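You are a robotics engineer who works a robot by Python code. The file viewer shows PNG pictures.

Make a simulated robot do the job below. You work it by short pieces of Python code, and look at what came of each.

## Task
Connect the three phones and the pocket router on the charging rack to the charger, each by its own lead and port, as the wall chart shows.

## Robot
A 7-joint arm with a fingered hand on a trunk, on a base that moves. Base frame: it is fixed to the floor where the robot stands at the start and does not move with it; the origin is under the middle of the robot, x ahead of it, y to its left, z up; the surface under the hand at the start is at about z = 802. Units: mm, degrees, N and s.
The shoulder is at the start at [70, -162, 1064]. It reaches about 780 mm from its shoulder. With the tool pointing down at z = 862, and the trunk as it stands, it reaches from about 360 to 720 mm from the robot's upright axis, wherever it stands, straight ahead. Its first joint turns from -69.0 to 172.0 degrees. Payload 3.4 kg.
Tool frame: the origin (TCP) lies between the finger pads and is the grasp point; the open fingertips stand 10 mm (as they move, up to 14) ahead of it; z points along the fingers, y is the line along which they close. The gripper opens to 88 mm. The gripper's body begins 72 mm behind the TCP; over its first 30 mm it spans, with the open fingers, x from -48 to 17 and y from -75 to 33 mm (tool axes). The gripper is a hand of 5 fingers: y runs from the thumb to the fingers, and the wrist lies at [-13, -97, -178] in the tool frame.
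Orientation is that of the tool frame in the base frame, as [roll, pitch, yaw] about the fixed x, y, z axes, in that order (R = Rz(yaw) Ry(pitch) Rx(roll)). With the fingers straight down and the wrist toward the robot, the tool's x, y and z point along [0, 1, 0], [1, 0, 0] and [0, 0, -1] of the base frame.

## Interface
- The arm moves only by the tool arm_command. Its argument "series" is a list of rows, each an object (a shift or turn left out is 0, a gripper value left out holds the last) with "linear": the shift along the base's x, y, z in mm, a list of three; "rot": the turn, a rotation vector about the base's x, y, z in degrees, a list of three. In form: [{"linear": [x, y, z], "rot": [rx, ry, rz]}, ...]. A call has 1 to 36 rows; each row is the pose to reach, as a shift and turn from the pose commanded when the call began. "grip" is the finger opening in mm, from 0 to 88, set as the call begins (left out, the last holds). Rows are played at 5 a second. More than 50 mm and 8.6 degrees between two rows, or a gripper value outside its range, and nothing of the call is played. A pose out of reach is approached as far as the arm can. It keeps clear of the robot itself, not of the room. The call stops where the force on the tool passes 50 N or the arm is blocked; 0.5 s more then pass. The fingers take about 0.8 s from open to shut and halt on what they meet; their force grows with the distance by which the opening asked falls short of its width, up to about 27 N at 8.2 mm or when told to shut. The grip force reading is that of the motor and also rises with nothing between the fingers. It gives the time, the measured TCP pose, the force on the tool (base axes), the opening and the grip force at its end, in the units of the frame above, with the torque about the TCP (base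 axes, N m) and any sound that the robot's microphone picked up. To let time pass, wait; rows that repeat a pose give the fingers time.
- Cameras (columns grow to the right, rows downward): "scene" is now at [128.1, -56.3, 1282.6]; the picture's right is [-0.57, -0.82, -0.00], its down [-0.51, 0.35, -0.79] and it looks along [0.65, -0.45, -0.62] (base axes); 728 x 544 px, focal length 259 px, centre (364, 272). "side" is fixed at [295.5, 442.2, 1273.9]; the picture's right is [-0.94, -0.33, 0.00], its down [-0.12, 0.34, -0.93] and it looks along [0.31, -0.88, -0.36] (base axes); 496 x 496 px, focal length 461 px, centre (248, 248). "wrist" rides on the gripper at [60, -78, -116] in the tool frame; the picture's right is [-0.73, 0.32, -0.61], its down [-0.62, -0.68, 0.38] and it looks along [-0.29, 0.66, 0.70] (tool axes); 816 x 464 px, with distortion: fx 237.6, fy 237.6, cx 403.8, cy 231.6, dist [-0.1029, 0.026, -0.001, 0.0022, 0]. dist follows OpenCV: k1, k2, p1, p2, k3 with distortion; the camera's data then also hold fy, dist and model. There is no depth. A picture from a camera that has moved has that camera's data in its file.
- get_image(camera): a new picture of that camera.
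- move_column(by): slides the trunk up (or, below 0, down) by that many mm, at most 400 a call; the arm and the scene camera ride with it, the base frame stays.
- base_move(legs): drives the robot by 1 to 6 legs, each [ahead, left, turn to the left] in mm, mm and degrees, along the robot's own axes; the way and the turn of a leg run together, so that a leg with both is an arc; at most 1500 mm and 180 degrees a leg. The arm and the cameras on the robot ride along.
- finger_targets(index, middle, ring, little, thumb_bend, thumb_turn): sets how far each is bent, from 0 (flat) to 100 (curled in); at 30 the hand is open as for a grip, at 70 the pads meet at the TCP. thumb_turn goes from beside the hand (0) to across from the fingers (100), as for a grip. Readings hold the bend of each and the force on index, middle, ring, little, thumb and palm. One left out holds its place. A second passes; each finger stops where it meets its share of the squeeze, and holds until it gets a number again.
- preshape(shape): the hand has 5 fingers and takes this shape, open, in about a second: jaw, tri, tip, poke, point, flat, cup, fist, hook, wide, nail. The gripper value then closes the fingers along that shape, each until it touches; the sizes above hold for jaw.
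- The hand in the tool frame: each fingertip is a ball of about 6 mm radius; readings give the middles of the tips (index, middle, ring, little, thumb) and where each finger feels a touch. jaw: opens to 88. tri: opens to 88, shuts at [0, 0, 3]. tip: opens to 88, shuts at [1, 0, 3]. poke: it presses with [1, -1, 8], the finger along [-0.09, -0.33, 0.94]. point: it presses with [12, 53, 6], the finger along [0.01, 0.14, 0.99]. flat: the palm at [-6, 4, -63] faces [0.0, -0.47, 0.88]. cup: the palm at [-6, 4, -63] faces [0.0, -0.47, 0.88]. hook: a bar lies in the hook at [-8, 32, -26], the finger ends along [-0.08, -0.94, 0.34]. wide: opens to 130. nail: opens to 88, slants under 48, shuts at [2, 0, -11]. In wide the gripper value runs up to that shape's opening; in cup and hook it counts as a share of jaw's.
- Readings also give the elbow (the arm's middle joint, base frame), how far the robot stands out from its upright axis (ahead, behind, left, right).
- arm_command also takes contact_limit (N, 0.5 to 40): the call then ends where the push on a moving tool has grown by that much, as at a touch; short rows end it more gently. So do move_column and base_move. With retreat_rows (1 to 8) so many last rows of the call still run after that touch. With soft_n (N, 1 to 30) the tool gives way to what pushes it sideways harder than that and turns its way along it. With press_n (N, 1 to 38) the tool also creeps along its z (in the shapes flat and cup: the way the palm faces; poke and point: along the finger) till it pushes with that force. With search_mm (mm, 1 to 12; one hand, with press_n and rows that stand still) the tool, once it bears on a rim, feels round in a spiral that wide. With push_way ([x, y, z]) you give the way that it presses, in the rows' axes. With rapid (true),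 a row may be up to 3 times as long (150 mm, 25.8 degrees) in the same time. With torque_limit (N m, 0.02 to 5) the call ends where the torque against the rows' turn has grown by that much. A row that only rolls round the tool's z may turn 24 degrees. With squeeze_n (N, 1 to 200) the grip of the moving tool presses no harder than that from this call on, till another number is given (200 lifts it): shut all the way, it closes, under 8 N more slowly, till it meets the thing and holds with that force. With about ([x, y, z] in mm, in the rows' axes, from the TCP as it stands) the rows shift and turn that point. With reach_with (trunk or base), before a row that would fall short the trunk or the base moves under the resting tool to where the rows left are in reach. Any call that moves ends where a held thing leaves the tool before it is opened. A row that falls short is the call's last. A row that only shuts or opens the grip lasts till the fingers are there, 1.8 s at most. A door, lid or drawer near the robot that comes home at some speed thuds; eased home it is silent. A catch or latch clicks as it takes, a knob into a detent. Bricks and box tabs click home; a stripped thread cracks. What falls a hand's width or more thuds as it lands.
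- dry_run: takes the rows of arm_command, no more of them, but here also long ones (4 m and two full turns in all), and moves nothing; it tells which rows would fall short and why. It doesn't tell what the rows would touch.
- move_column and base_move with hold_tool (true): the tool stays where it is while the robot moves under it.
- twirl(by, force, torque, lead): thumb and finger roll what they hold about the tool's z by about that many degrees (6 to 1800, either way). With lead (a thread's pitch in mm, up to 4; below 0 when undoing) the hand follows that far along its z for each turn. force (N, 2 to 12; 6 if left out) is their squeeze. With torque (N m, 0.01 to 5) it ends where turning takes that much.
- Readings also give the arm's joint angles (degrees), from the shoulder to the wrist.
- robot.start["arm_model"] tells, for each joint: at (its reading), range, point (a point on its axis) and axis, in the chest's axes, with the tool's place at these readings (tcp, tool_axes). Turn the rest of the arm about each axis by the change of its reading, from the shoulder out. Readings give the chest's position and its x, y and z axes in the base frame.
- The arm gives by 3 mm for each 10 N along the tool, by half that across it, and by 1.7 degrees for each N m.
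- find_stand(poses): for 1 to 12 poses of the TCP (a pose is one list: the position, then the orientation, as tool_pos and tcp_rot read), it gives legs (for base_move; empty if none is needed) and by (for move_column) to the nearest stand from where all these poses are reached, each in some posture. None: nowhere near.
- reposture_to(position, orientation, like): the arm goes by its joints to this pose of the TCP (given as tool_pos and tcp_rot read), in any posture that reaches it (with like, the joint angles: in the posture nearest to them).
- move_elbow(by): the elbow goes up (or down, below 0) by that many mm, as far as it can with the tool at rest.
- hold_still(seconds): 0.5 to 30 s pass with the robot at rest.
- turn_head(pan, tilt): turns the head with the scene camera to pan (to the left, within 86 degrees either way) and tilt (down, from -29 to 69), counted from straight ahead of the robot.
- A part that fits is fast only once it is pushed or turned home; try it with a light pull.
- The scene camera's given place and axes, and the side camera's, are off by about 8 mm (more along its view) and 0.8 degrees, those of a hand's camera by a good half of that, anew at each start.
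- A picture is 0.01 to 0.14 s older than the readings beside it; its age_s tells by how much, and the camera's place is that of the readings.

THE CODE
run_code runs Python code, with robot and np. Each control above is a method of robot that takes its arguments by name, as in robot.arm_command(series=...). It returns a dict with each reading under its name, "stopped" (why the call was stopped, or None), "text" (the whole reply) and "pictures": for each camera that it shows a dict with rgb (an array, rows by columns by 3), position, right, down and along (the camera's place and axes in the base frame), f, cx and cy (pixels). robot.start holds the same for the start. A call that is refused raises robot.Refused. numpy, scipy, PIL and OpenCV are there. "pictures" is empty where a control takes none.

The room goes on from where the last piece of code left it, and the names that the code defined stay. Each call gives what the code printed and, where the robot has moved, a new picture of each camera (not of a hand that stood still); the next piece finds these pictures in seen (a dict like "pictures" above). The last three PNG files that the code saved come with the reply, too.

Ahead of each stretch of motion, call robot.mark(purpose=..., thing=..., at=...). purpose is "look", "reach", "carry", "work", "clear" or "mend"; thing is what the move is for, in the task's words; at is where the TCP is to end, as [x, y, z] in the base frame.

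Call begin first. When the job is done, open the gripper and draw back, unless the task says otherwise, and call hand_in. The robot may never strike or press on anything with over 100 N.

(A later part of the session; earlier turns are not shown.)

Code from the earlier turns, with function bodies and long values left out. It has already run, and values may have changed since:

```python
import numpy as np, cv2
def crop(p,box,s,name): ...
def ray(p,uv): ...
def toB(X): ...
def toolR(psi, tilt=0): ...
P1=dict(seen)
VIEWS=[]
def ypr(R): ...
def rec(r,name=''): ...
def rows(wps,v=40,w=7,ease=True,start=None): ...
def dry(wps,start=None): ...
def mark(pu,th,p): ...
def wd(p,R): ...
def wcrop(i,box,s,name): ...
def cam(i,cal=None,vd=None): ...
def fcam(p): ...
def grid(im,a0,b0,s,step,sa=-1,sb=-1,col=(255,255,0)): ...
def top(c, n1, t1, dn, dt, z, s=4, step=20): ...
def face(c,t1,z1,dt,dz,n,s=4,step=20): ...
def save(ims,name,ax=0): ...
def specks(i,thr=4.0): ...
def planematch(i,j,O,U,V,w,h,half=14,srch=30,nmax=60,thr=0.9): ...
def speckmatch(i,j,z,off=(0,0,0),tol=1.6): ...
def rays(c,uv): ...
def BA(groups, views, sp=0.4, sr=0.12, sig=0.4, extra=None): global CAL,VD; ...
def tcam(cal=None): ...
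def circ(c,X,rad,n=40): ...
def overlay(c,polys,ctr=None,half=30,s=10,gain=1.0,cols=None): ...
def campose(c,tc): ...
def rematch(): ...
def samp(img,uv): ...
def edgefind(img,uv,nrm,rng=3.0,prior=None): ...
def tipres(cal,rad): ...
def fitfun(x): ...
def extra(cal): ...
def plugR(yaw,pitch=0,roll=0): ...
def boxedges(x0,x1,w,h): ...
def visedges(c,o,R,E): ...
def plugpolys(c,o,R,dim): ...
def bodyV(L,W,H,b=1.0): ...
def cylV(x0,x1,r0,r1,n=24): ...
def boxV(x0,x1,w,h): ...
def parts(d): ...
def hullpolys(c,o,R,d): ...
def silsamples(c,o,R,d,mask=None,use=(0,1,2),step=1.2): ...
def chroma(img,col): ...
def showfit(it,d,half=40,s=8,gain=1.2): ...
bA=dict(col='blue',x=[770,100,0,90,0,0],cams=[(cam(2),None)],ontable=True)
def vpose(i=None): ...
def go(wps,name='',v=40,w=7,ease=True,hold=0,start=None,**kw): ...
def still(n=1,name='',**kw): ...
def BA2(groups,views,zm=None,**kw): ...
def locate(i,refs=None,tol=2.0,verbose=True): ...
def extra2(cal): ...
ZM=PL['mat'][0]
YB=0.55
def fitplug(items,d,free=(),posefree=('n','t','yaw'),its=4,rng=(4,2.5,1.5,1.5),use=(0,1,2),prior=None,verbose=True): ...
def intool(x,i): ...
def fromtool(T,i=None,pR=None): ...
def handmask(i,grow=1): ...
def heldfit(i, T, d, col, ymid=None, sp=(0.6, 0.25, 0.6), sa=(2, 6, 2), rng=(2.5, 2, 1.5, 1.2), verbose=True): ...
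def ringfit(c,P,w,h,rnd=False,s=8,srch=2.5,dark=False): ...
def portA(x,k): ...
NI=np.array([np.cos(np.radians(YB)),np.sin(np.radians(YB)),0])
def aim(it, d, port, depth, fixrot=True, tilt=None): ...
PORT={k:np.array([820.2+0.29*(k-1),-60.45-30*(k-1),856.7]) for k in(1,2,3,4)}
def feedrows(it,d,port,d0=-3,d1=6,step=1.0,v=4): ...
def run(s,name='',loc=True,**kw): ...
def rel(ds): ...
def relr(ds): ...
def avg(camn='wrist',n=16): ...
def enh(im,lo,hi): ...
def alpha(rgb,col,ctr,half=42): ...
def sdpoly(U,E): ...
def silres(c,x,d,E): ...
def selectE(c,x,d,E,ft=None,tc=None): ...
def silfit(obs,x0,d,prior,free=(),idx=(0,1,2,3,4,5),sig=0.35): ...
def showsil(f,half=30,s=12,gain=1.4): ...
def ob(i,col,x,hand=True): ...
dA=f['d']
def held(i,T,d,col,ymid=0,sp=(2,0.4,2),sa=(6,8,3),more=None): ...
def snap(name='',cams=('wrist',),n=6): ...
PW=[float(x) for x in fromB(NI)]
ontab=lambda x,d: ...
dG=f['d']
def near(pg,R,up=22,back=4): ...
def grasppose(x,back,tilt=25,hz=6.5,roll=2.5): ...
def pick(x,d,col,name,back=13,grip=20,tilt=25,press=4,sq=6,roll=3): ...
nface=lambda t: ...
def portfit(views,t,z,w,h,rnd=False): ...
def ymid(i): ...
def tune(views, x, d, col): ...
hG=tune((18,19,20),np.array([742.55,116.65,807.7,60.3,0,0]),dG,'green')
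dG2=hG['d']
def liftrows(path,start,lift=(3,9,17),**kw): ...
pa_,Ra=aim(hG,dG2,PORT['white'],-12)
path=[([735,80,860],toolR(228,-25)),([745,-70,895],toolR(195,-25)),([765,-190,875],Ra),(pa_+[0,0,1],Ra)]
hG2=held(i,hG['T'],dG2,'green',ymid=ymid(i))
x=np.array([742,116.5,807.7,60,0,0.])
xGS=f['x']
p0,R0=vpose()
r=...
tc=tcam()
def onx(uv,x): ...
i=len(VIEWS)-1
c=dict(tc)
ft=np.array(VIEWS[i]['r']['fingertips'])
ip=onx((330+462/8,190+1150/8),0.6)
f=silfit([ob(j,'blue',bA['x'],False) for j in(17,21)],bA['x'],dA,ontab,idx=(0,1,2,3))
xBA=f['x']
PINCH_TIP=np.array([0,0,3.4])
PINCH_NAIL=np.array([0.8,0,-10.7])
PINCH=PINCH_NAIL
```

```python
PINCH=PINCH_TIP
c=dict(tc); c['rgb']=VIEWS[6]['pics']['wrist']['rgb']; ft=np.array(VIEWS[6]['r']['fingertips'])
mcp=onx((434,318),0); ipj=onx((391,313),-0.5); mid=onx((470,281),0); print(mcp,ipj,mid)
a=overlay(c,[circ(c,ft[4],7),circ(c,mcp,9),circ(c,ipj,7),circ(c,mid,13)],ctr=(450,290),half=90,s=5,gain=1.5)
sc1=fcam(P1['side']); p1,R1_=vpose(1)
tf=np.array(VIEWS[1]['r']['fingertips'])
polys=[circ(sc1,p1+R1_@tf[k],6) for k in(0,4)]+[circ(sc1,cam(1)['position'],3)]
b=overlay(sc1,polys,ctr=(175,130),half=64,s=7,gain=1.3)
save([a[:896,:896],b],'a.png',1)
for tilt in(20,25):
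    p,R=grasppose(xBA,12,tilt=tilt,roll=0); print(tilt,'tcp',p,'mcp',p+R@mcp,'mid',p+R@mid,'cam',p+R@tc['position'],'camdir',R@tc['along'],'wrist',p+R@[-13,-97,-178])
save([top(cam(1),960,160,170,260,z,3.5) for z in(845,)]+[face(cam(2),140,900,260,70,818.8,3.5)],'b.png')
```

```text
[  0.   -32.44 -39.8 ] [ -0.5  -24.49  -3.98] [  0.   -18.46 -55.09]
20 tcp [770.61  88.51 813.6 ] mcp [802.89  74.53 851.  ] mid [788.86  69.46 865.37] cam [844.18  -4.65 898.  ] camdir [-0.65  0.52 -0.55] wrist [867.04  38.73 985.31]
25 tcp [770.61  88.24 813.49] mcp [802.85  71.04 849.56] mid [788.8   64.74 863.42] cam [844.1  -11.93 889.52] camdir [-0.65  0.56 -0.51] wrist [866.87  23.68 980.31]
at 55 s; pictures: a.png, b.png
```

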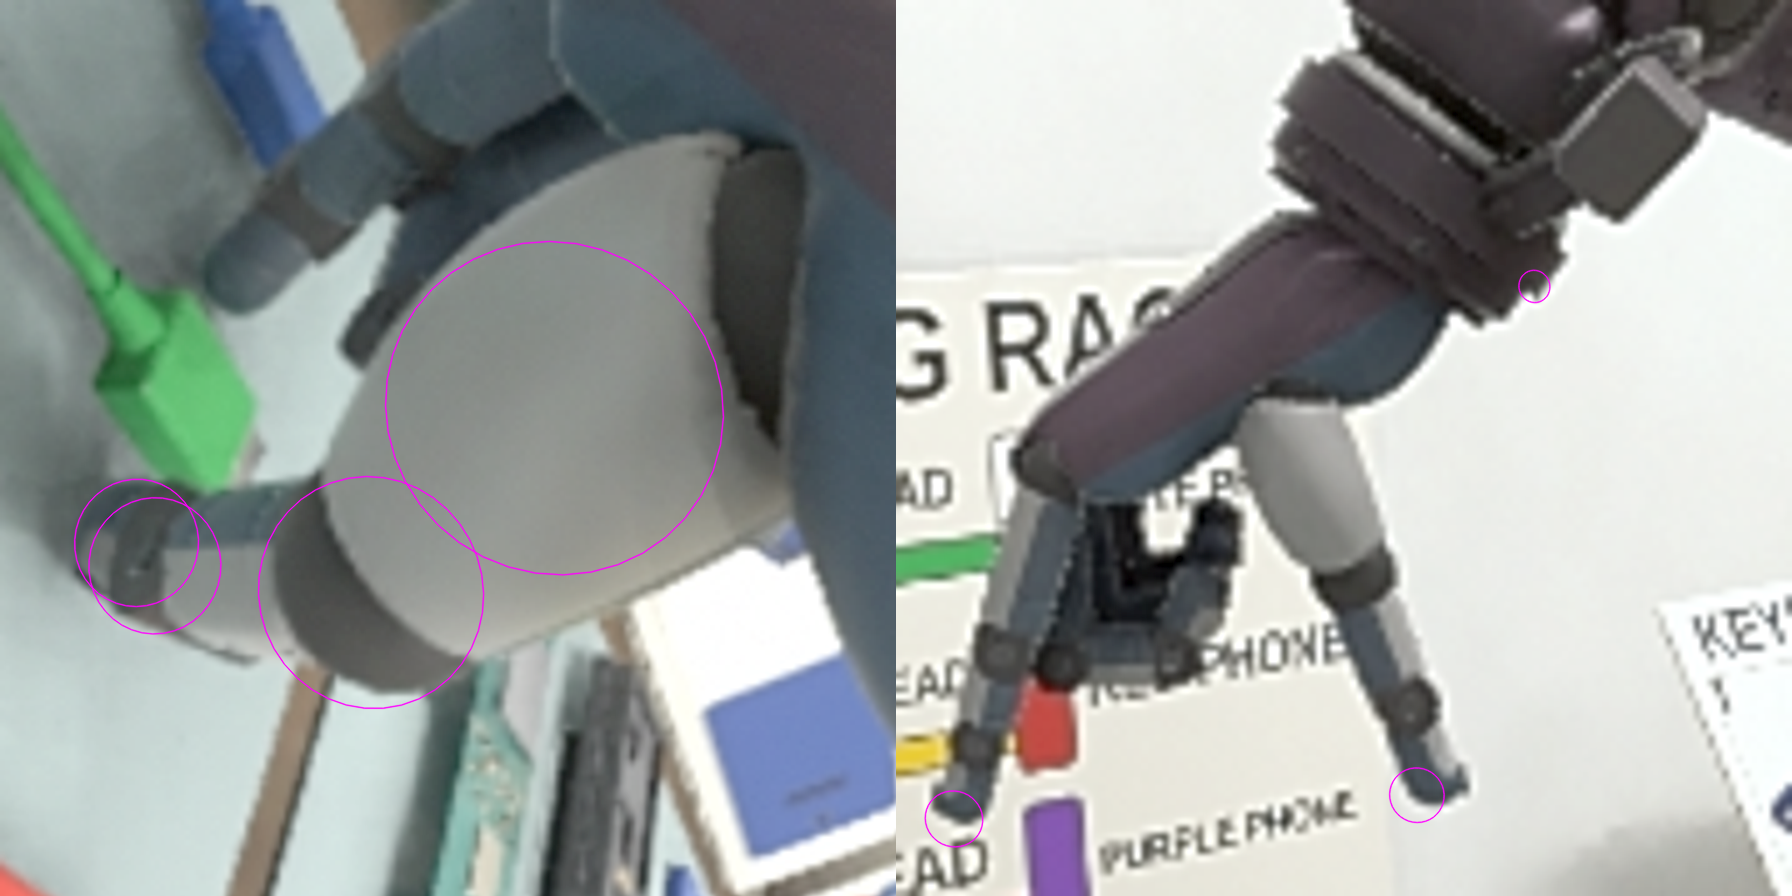

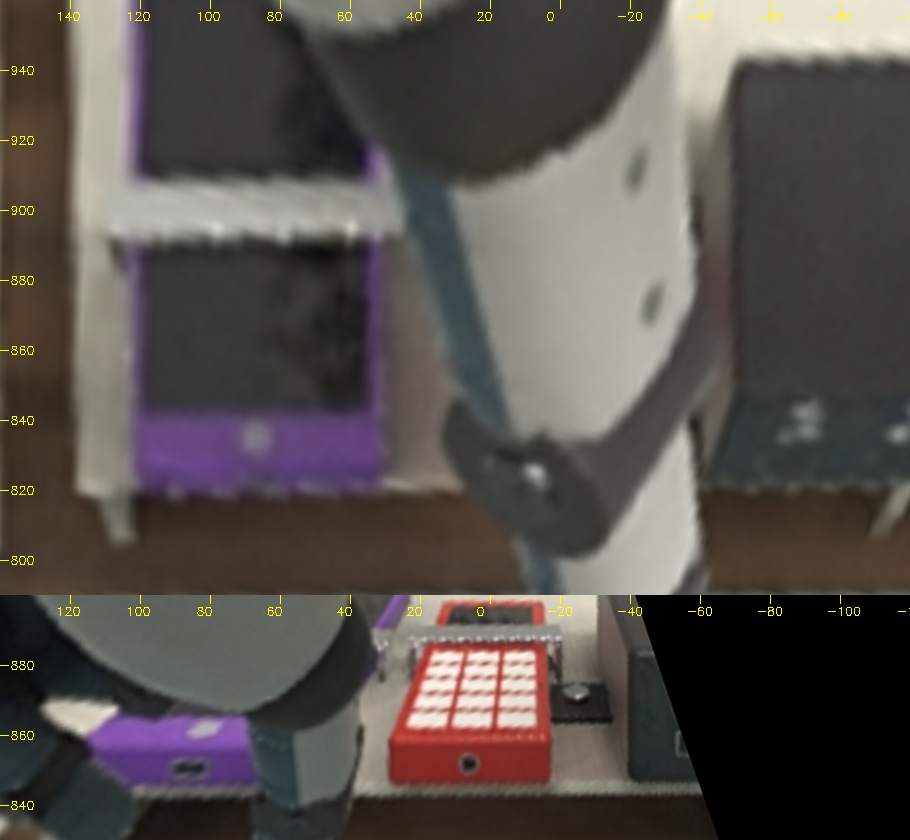

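```python
p0,R0=vpose(); pg,Rg=grasppose(xBA,13,tilt=22,roll=0.5)
path=[([748,97,834],toolR(250,-23)),(pg+[0,0,14],Rg)]
s=robot.dry_run(series=rows(path+[(pg-[0,0,3],Rg),(pg+[0,0,20],Rg),([750,50,870],toolR(240,-22)),([750,-70,895],toolR(195,-22)),([805,-150,863],toolR(180,-22))],start=(p0,R0)))['text']; print(s)
if s.startswith('every row'):
    mark('reach','blue lead, charger plug',pg)
    r=rec(robot.preshape(shape='tip'))
    r=run(rows(path,v=14,w=6,start=(p0,R0)),'pre blueA',grip=24); i=len(VIEWS)-1
    f=silfit([ob(i,'blue',xBA)],xBA,dA,ontab,idx=(0,1,2,3)); print(f['x'],toB(r['elbow'])); save(showsil(f,32,12),'a.png')
```

```text
every row is in reach
fingertips at the last pose, as now bent (base frame): [[705.0, -399.0, 871.0], [696.0, -418.0, 902.0], [704.0, -424.0, 914.0], [710.0, -427.0, 922.0], [692.0, -437.0, 872.0]]
t 58.6 stop None | p [770.18  85.58 826.5 ] ypr [269.1  22.1  -0.4] | F [-0.58 -0.74  0.3 ] T [ 0.01 -0.03  0.03] | w 21.5 ff 0.0 [0.0, 0.0, 0.0, 0.0, 0.0, 0.0] | q [  50.   50.  -64.   61.  114.  -81. -139.] view 23
    joints allow a turn about the tool's z of [140.0, -70.0]
locate 23 7 of 32 shift [-0.18 -0.29  1.57 -0.04  0.02 -0.01] sd [0.23 0.09 0.26] mad 0.095
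vpose [771.3   86.5  828.03] [269.11  22.06  -0.36]
[770.81 101.65 808.31  89.06   0.     0.  ] [ 712.28 -164.4  1080.7 ]
at 59 s; pictures: scene, wrist, side, a.png
```

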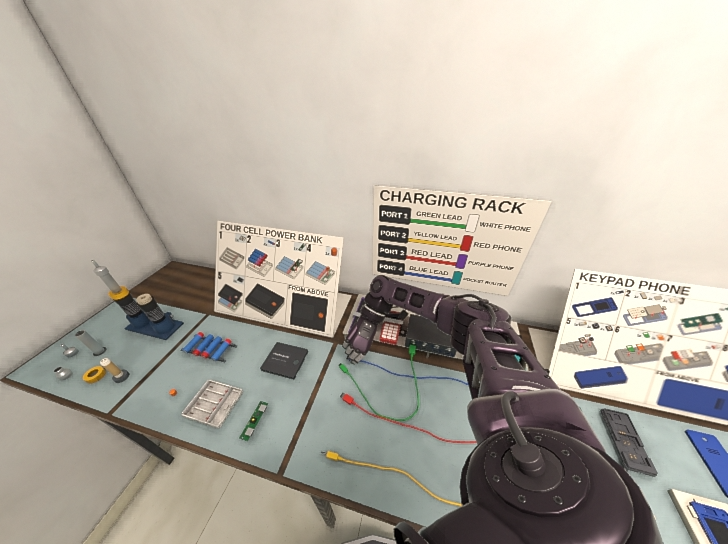

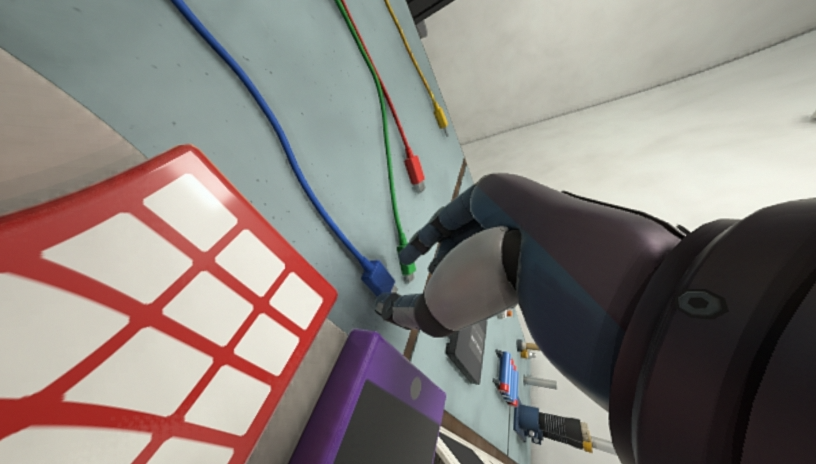

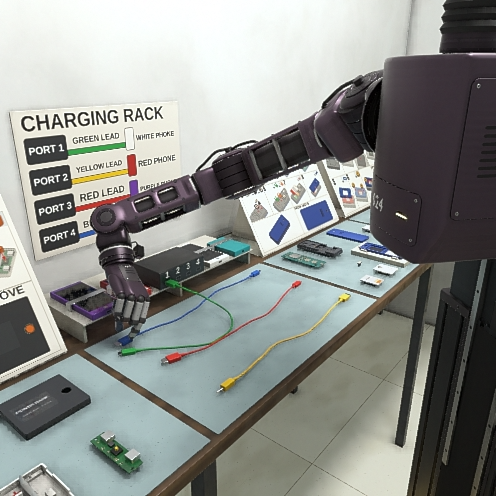

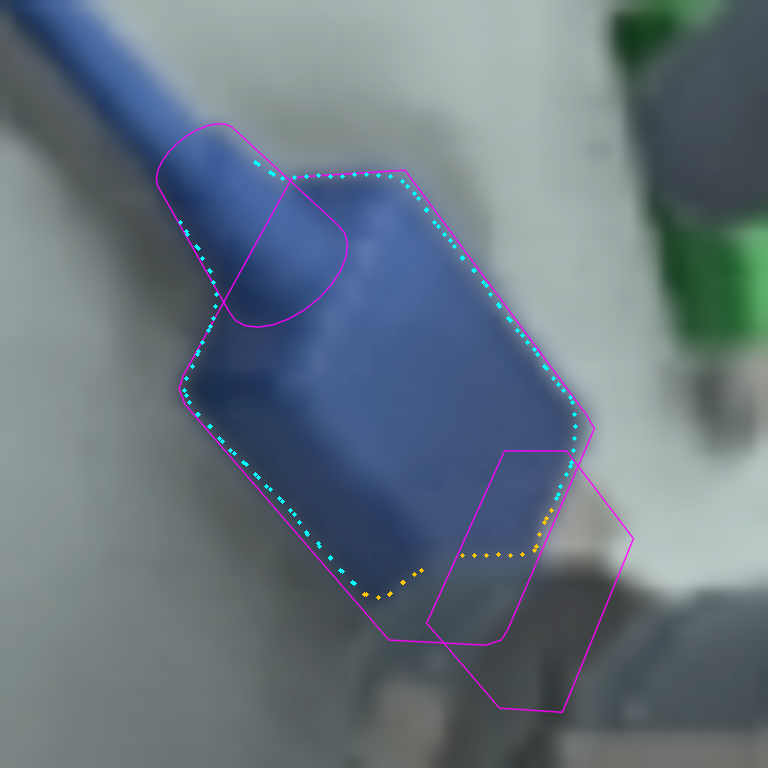

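```python
f=silfit([ob(23,'blue',xBA),ob(21,'blue',xBA,False),ob(2,'blue',xBA,False)],xBA,dA,ontab,free=('L','W','H','r0','r1'),idx=(0,1,2,3)); dAb=f['d']; xBA=f['x']; print(xBA,{k:round(float(dAb[k]),2) for k in('L','W','H','r0','r1')})
MAPV=[2,3,4,5,8,14,17,21]
def pick(x,d,col,name,back=13,tilt=25,press=3.5,sq=10,roll=0.7,hz=6.5,grip=None):
    p,R=grasppose(x,back,tilt,roll=roll,hz=hz); p0,R0=vpose(); kw={} if grip is None else dict(grip=grip)
    s=rows([(p+[0,0,min(9,p0[2]-p[2]-2)],R),(p+[0,0,2.5],R)],v=6,w=3,ease=False,start=(p0,R0))
    for k in range(1,5): s.append({'linear':[s[-1]['linear'][0],s[-1]['linear'][1],s[-1]['linear'][2]-1.5],'rot':s[-1]['rot']})
    r=run(s,'down '+name,contact_limit=4.5,**kw); print(r['fingertips'])
    i=len(VIEWS)-1; f=silfit([ob(i,col,x)],x,d,ontab,idx=(0,1,2,3)); x=f['x']; T=intool(x,i); gp=T[1].T@(PINCH-T[0]); print('plug',x,'gp',gp)
    if abs(gp[1])>2.0 or abs(gp[0]+back)>3 or not r['stopped'] or gp[2]>4.5: print('CHECK'); save(showsil(f,32,12),'a.png'); return None
    return pinch(x,d,col,name,press,sq,f)
def pinch(x,d,col,name,press,sq,f=None):
    r=run(rel([[0,0,0]]),'pinch '+name,grip=0,squeeze_n=sq,press_n=press,push_way=[0,0,-1]); i=len(VIEWS)-1
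    h=held(i,intool(x,i),d,col,ymid=ymid(i),sp=(2,.4,1),sa=(6,3,3)); print(r['fingertips']); save((showsil(f,32,11) if f else [])+showsil(h,32,11),'a.png',1); return h
hB=pick(xBA,dAb,'blue','blueA',back=13,tilt=22)
```

```text
[770.43 101.22 808.28  90.37   0.     0.  ] {'L': 23.04, 'W': 15.03, 'H': 8.69, 'r0': 2.06, 'r1': 3.5}
t 60.6 stop stopped in row 7: the force on the tool changed by as much as was asked; the commanded pose now lies on the row's line, as far along as the tool got | p [769.06  86.02 812.1 ] ypr [270.2  22.   -0.8] | F [ 0.14 -0.38  1.8 ] T [-0.03 -0.02 -0.01] | w 22.7 ff 0.0 [0.3, 0.0, 0.0, 0.1, 1.8, 0.1] | q [  54.   49.  -74.   57.  120.  -78. -144.] view 24
    touch [None, None, None, None, [3.6, -20.9, 9.7]]
    joints allow a turn about the tool's z of [140.0, -60.0]
    stopped in row 7 the force on the tool changed by as much as was asked; the commanded pose now lies on the row's line, as far along as the tool got
locate 24 8 of 16 shift [-0.35  0.56  0.82 -0.01 -0.    0.02] sd [0.18 0.07 0.17] mad 0.1475
vpose [770.11  87.09 813.76] [270.08  21.99  -0.67]
[[-0.3, 18.6, 4.0], [-6.0, -2.2, -40.2], [-20.9, -6.4, -46.2], [-29.8, -6.6, -51.8], [-1.3, -18.5, 1.7]]
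plug [770.2  101.25 808.25  89.94   0.     0.  ] gp [-12.89   0.12   2.36]
t 61.6 stop None | p [768.71  86.11 812.1 ] ypr [270.1  21.9  -0.8] | F [-0.45  0.37  1.9 ] T [0.03 0.01 0.02] | w 12.1 ff 10.2 [5.3, 0.0, 0.0, 0.0, 3.7, 0.0] | q [  54.   48.  -74.   57.  120.  -78. -144.] view 25
    touch [[1.6, 9.2, 6.0], None, None, None, [-0.7, -10.0, 2.4]]
    joints allow a turn about the tool's z of [140.0, -60.0]
locate 25 7 of 17 shift [-0.33  0.46  0.82 -0.01  0.   -0.02] sd [0.22 0.08 0.22] mad 0.0725
vpose [769.74  87.13 813.75] [270.03  22.    -0.8 ]
view 25 x [771.16 100.42 808.68  91.25  -0.99   1.61] sd [0.5  0.42 0.57 1.34 1.5  1.62] tip [770.97 109.05 808.53] gp [-12.02   1.78   1.67] cost 7.6
[[0.1, 10.1, 3.5], [-6.0, -2.2, -40.2], [-20.8, -6.4, -47.3], [-31.1, -6.8, -52.5], [0.4, -14.4, 2.4]]
at 62 s; pictures: scene, wrist, side, a.png
```

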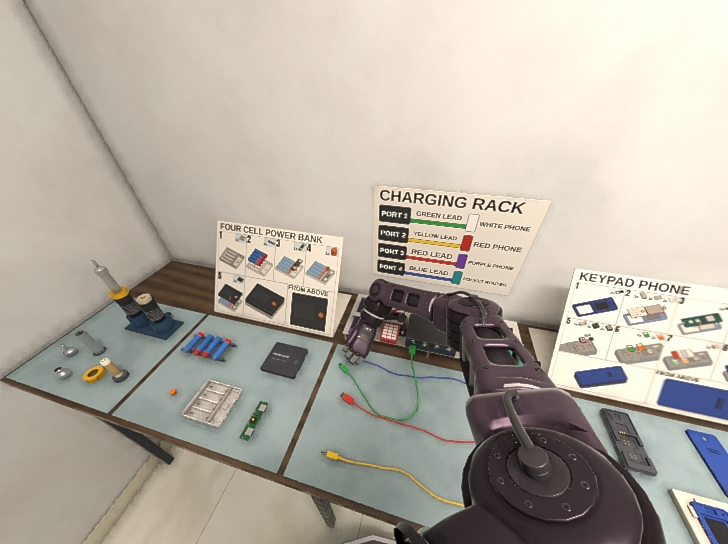

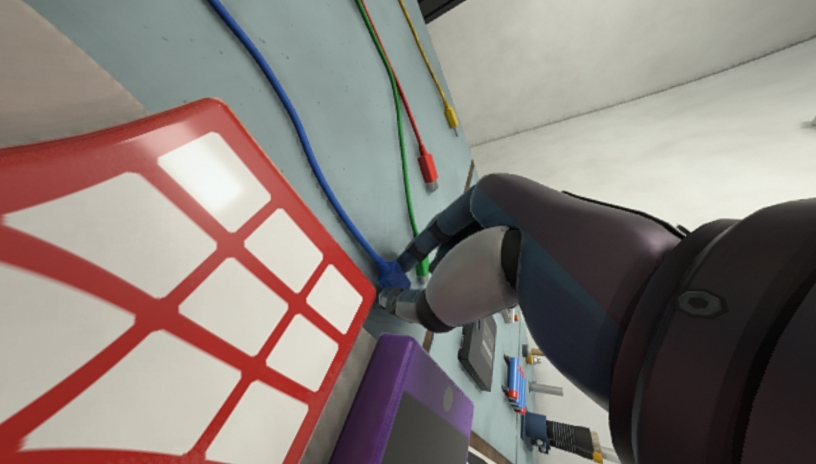

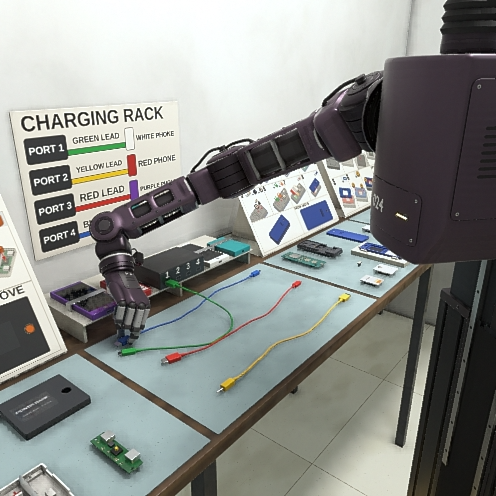

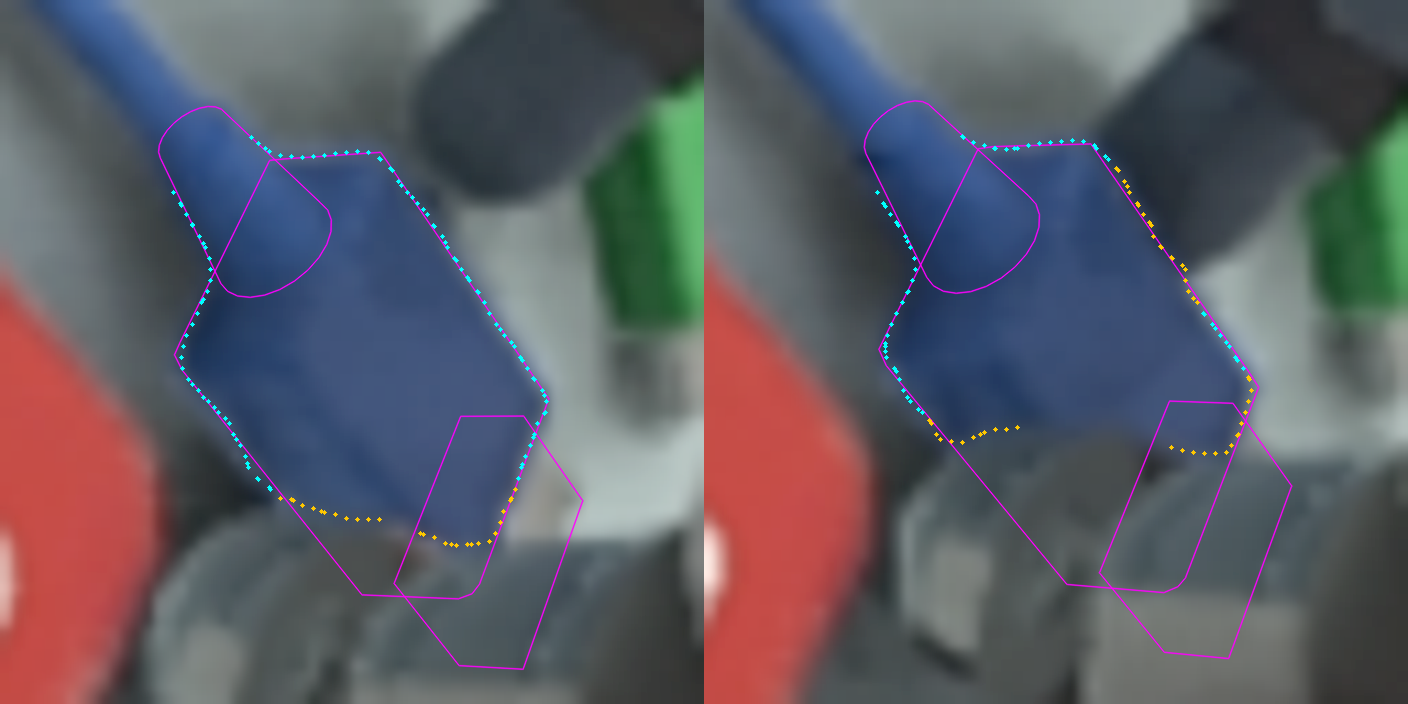

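```python
hB=tune((25,),np.array([771,101,808.25,90.5,0,0]),dAb,'blue')
p0,R0=vpose(); pa_,Ra=aim(hB,dAb,PORT[4],-10); print(pa_,ypr(Ra))
path=[([752,55,868],toolR(243,-22)),([748,-60,892],toolR(200,-22)),([770,-135,875],Ra),(pa_,Ra)]
mark('carry','blue lead to charger port 4',aim(hB,dAb,PORT[4],8.5)[0])
r=run(liftrows(path,(p0,R0),v=30,w=6),'pre port4'); i=len(VIEWS)-1
hB2=held(i,hB['T'],dAb,'blue',ymid=ymid(i)); print(r['fingertips'],'tip-port',hB2['tip']-PORT[4]); save(showsil(hB2,32,14),'a.png')
```

```text
25 [770.91 101.24 808.25  89.88   0.     0.  ] {'L': 23.03, 'W': 15.36, 'H': 8.88, 'r0': 2.45, 'r1': 3.63} 6.4
gp [-12.84   1.19   2.35]
[ 788.31 -149.62  862.2 ] [180.71  22.    -0.8 ]
t 66.3 stop None | p [ 786.66 -152.97  861.9 ] ypr [180.6  21.8  -1. ] | F [ 0.09 -0.82  1.  ] T [-0.03 -0.   -0.01] | w 12.6 ff 4.5 [4.1, 0.0, 0.0, 0.0, 4.0, 0.1] | q [  62.  104. -112.  113.   49.    0.   -8.] view 26
    touch [[0.9, 7.6, 2.1], None, None, None, [-0.1, -9.4, 1.9]]
    joints allow a turn about the tool's z of [0.0, 0.0]
locate 26 50 of 78 shift [ 0.64  1.92  0.38  0.05  0.02 -0.04] sd [0.07 0.06 0.12] mad 0.105
vpose [ 787.24 -150.63  862.59] [180.55  21.88  -0.96]
view 26 x [ 800.48 -151.69  856.41    0.27   -3.13    0.67] sd [0.45 0.49 0.5  1.26 1.24 1.72] tip [ 809.1  -151.65  855.94] gp [-12.11   1.21   2.35] cost 3.7
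[[0.5, 11.6, 3.7], [-6.9, -1.9, -48.4], [-21.2, -4.5, -54.4], [-30.9, -5.6, -57.7], [0.4, -14.4, 2.4]] tip-port [-11.97  -1.2   -0.76]
at 66 s; pictures: scene, wrist, side, a.png
```

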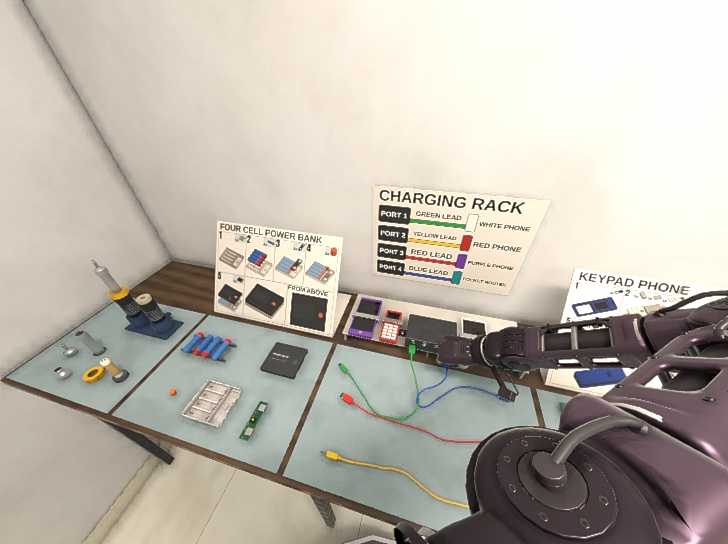

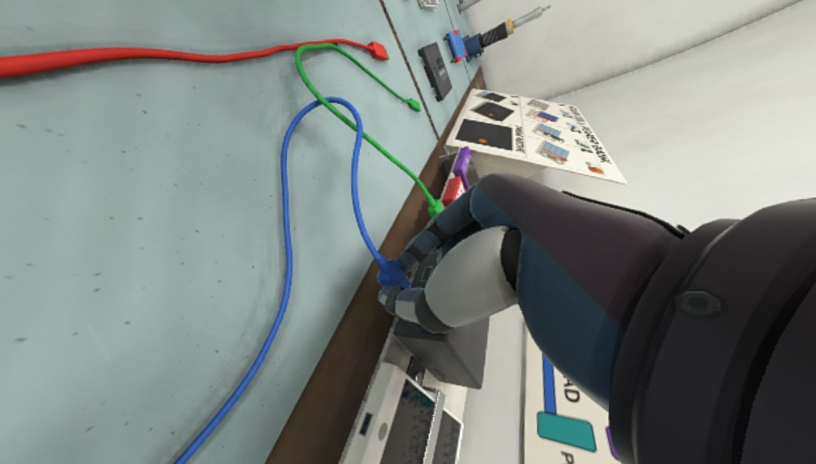

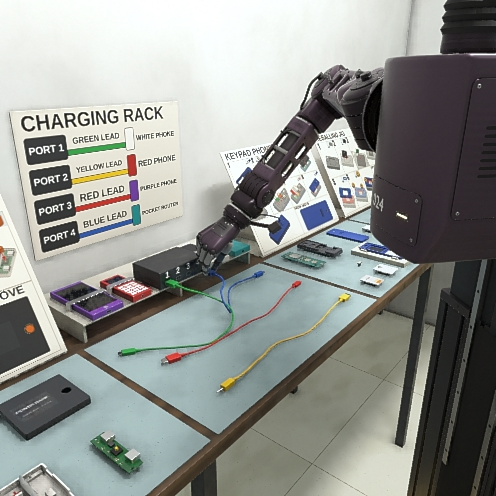

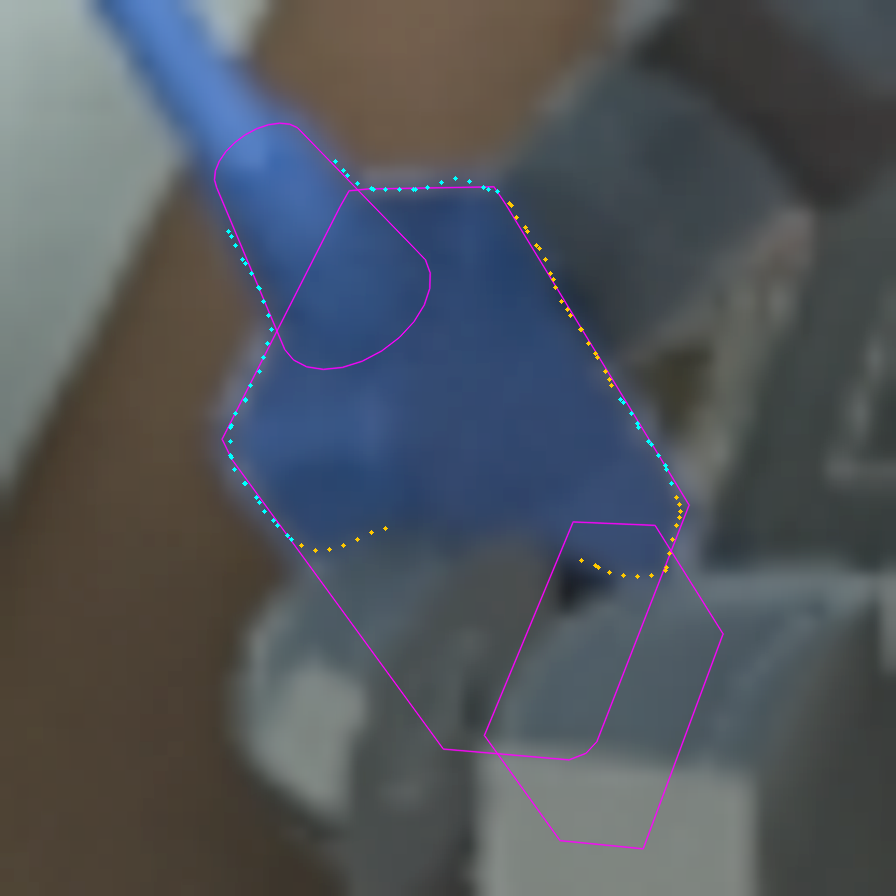

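```python
def check(h,d,col,port,**kw):
    i=len(VIEWS)-1; h2=held(i,h['T'],d,col,ymid=ymid(i),**kw); e=(h2['tip']-port)@plugR(YB); h2['e']=e
    print('   depth,left,up',e,'tips',VIEWS[i]['r']['fingertips'][0],VIEWS[i]['r']['fingertips'][4]); return h2
def approach(h,d,col,port,name,depth=-2.5,yawb=0,pitchb=1.0):
    T=h['T']; R=plugR(YB+yawb,pitchb)@T[1].T; p=port+NI*depth-R@(T[0]+T[1]@[d['l'],0,0])
    s=rows([(p-NI*2.5,R),(p,R)],v=4,w=2.5,ease=False,start=vpose()); run(s,name); return check(h,d,col,port)
def feed(h,d,col,port,name,to=5,lim=3.5,**kw):
    e=h['e']; lat=plugR(YB)@[0,-e[1],-e[2]]; n=int(np.ceil((to-e[0])/1.2))
    ds=[lat*0.7+NI*0.3,lat+NI*0.8]+[lat+NI*(0.8+1.2*k) for k in range(1,n)]
    run(rel(ds),name,contact_limit=lim,**kw); return check(h,d,col,port)
mark('work','blue lead into charger port 4',aim(hB2,dAb,PORT[4],8.5)[0])
hB3=approach(hB2,dAb,'blue',PORT[4],'mouth port4'); ims=showsil(hB3,30,11)
if abs(hB3['e'][1])<2 and abs(hB3['e'][2])<2 and hB3['e'][0]<0:
    hB4=feed(hB3,dAb,'blue',PORT[4],'feed port4',squeeze_n=20); ims+=showsil(hB4,30,11)
save(ims,'a.png',1)
```

```text
t 67.9 stop None | p [ 797.5  -149.13  860.9 ] ypr [181.4  26.   -0.3] | F [-0.35  0.09  0.1 ] T [0.03 0.01 0.02] | w 11.3 ff 4.7 [3.9, 0.0, 0.0, 0.0, 4.2, 0.0] | q [  80.  106. -126.  113.   45.   -4.  -10.] view 27
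    touch [[0.4, 7.0, 2.9], None, None, None, [-0.2, -8.6, 3.3]]
    joints allow a turn about the tool's z of [20.0, 0.0]
locate 27 48 of 86 shift [-0.02  1.44  0.22 -0.01  0.04  0.02] sd [0.07 0.06 0.13] mad 0.12
vpose [ 797.93 -148.4   860.91] [181.33  26.03  -0.22]
view 27 x [ 811.39 -149.78  856.42    1.72    2.67    3.25] sd [0.48 0.57 0.65 1.63 1.86 1.64] tip [ 820.01 -149.53  856.83] gp [-11.84   1.9    1.88] cost 3.8
   depth,left,up [-1.05  0.93  0.13] tips [1.0, 10.3, 3.8] [0.4, -14.4, 2.4]
t 69.8 stop stopped in row 7: the force on the tool changed by as much as was asked; the commanded pose now lies on the row's line, as far along as the tool got | p [ 799.07 -150.8   859.2 ] ypr [181.4  26.1  -0.2] | F [-2.46 -0.26  0.2 ] T [ 0.04 -0.02  0.  ] | w 9.1 ff 18.5 [17.8, 0.0, 0.1, 0.0, 18.3, 0.0] | q [  78.  105. -125.  112.   45.   -3.  -10.] view 28
    touch [[0.8, 6.8, 3.3], None, None, None, [-0.3, -8.7, 2.0]]
    joints allow a turn about the tool's z of [0.0, 0.0]
    stopped in row 7 the force on the tool changed by as much as was asked; the commanded pose now lies on the row's line, as far along as the tool got
locate 28 46 of 83 shift [ 1.39  0.66  0.72  0.04  0.05 -0.02] sd [0.08 0.06 0.14] mad 0.1125
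vpose [ 800.64 -149.9   859.9 ] [181.35  26.04  -0.17]
view 28 x [ 813.   -150.9   855.97    5.06    3.27    2.24] sd [0.46 0.55 0.64 1.53 1.86 1.73] tip [ 821.59 -150.14  856.46] gp [-10.67   2.06   1.4 ] cost 3.2
   depth,left,up [ 0.52  0.3  -0.24] tips [2.1, 8.7, 3.2] [-0.6, -13.9, 1.6]
at 70 s; pictures: scene, wrist, side, a.png
```

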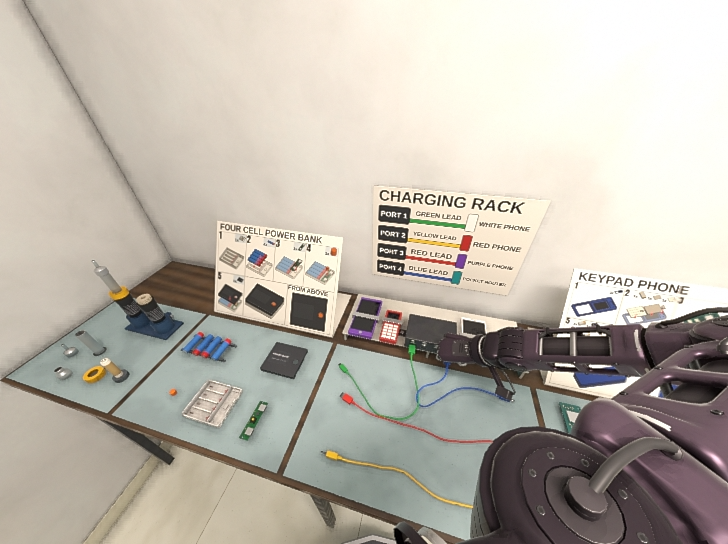

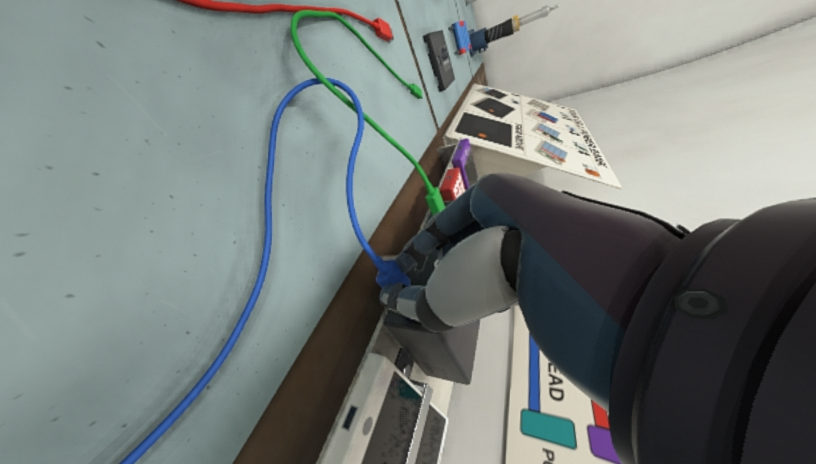

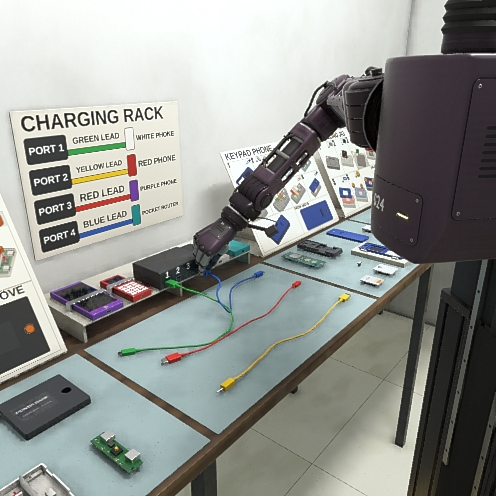

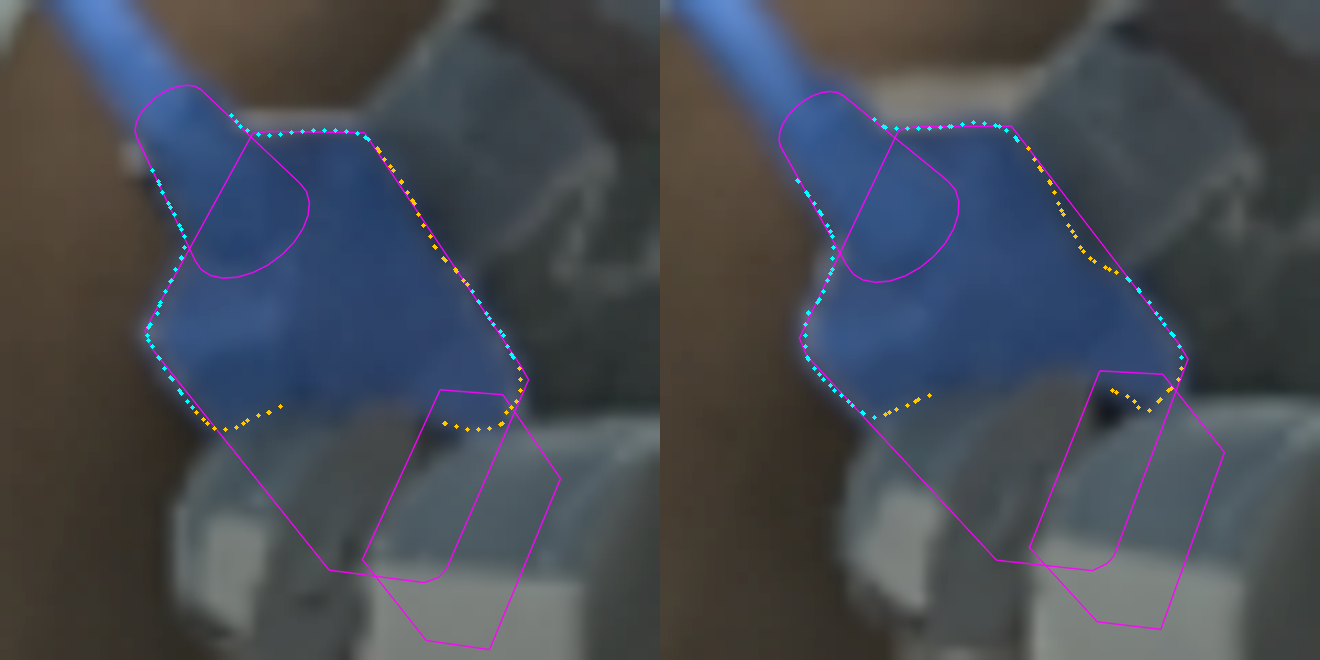

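```python
def ymid(i):
    r=VIEWS[i]['r']; ft=r['fingertips']; a=(ft[0][1]+ft[4][1])/2+0.5; t=r.get('touch')
    if t and t[0] and t[4] and abs(r['ft_force'][2])<4 and vpose(i)[0][2]>825: return (a+(t[0][1]+t[4][1])/2)/2
    return a
ds=[[0,0.25,0.3,0,0.7,-2],[0,0.5,0.6,0,1.4,-4]]+[[0,0.5,0.6,0,1.4,-4]]*4
r=run(relr(ds),'press port4',press_n=9,push_way=PW)
hB5=check(hB4,dAb,'blue',PORT[4]); save(showsil(hB5,30,12),'a.png')
```

```text
t 71.2 stop None | p [ 801.75 -149.4   859.9 ] ypr [177.7  24.5   0. ] | F [-5.94  0.82  0.4 ] T [0.03 0.05 0.03] | w 8.5 ff 20.3 [20.5, 0.0, 0.0, 0.0, 19.6, 0.0] | q [  83.  105. -127.  113.   46.   -7.   -8.] view 29
    mean force [-4.93, 2.82, 0.42]
    touch [[1.0, 6.2, 3.1], None, None, None, [0.6, -9.7, 2.6]]
    joints allow a turn about the tool's z of [20.0, 0.0]
locate 29 47 of 85 shift [ 0.45  1.06  0.62  0.05  0.12 -0.03] sd [0.09 0.07 0.17] mad 0.1025
vpose [ 802.56 -147.85  861.34] [177.71  24.41   0.07]
view 29 x [ 813.94 -149.43  856.21   -1.21   -0.07    0.76] sd [0.47 0.42 0.48 1.18 1.27 1.56] tip [ 822.57 -149.61  856.2 ] gp [-10.01   1.33   2.01] cost 2.6
   depth,left,up [ 1.51  0.83 -0.5 ] tips [0.6, 8.8, 3.6] [1.0, -11.6, 2.2]
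at 71 s; pictures: scene, wrist, side, a.png
```

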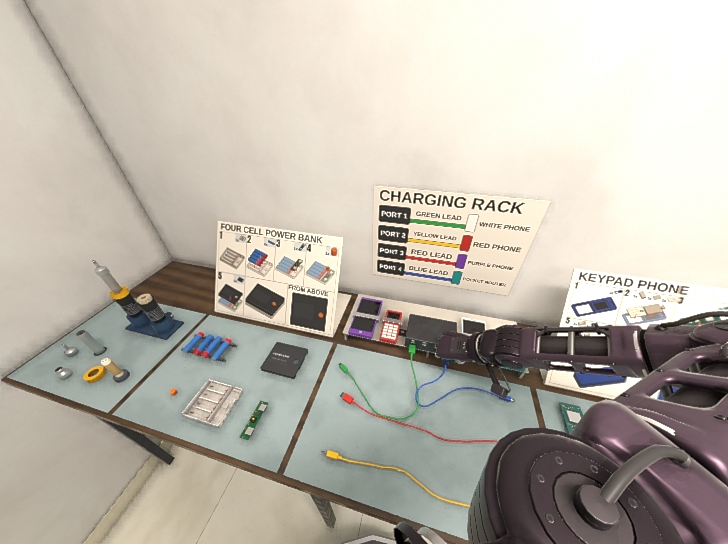

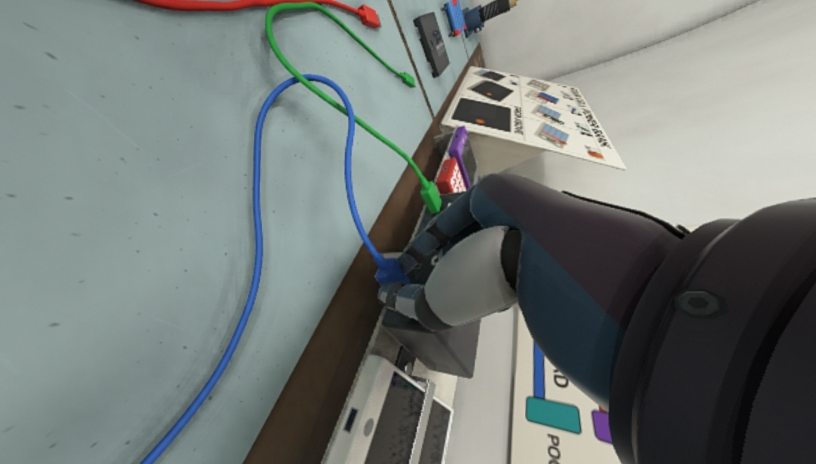

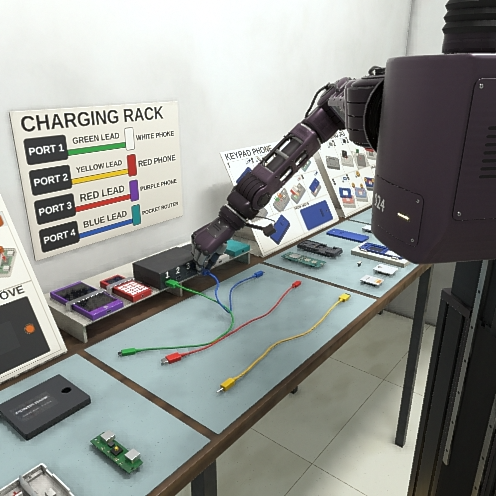

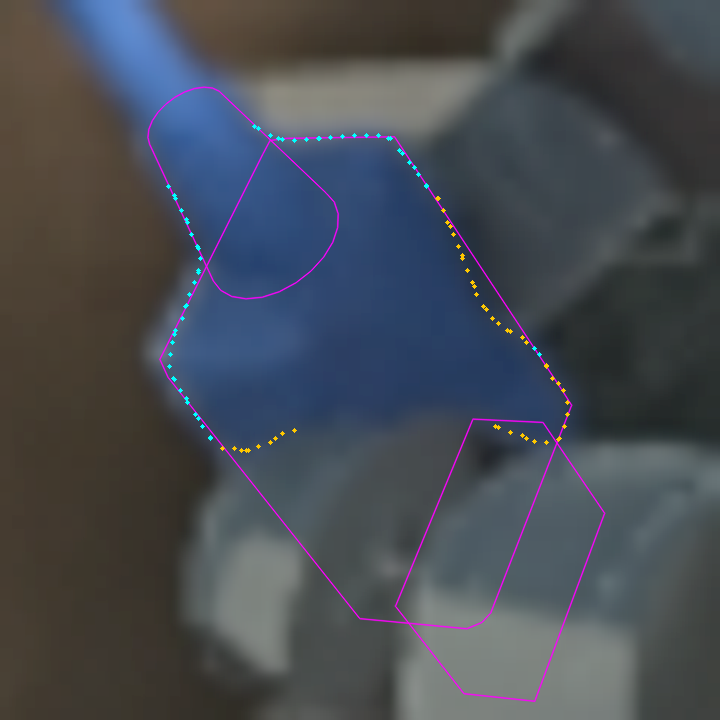

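```python
r=run(rel([[0,0,0]]*2),'search port4',press_n=14,push_way=PW,search_mm=2)
print(r['text'].splitlines()[-2:])
hB6=check(hB5,dAb,'blue',PORT[4]); save(showsil(hB6,30,12),'a.png')
```

```text
t 87.7 stop None | p [ 806.86 -146.79  862.7 ] ypr [175.5  23.4   0.8] | F [-7.59 -2.55 -0.6 ] T [0.04 0.04 0.  ] | w 7.4 ff 20.2 [18.1, 0.0, 0.0, 0.1, 21.4, 0.0] | q [  83.  105. -126.  113.   45.  -10.   -4.] view 30
    mean force [-5.87, 1.24, -0.08]
    touch [[0.0, 5.1, 2.9], None, None, None, [-0.4, -11.5, 2.4]]
    joints allow a turn about the tool's z of [20.0, 0.0]
    the tool went since the first touch [5.5, 0.4, 2.4]
locate 30 51 of 103 shift [-0.34  1.29  0.37 -0.02  0.12  0.04] sd [0.09 0.06 0.16] mad 0.1225
vpose [ 807.62 -145.58  863.8 ] [175.47  23.47   0.78]
['chest axes: [[0.8664, 0.4993, 0.0015], [-0.4993, 0.8664, 0.0018], [-0.0004, -0.0024, 1.0]]', 'head pan, tilt: [-34.6, 37.9]']
view 30 x [ 817.69 -149.31  857.3    -4.95   -5.23    2.06] sd [0.48 0.43 0.48 1.25 1.2  1.75] tip [ 826.26 -150.05  856.51] gp [-9.28  2.9   2.45] cost 5.0
   depth,left,up [ 5.19  0.35 -0.19] tips [1.2, 7.5, 2.9] [0.2, -13.1, 2.1]
at 88 s; pictures: scene, wrist, side, a.png
```

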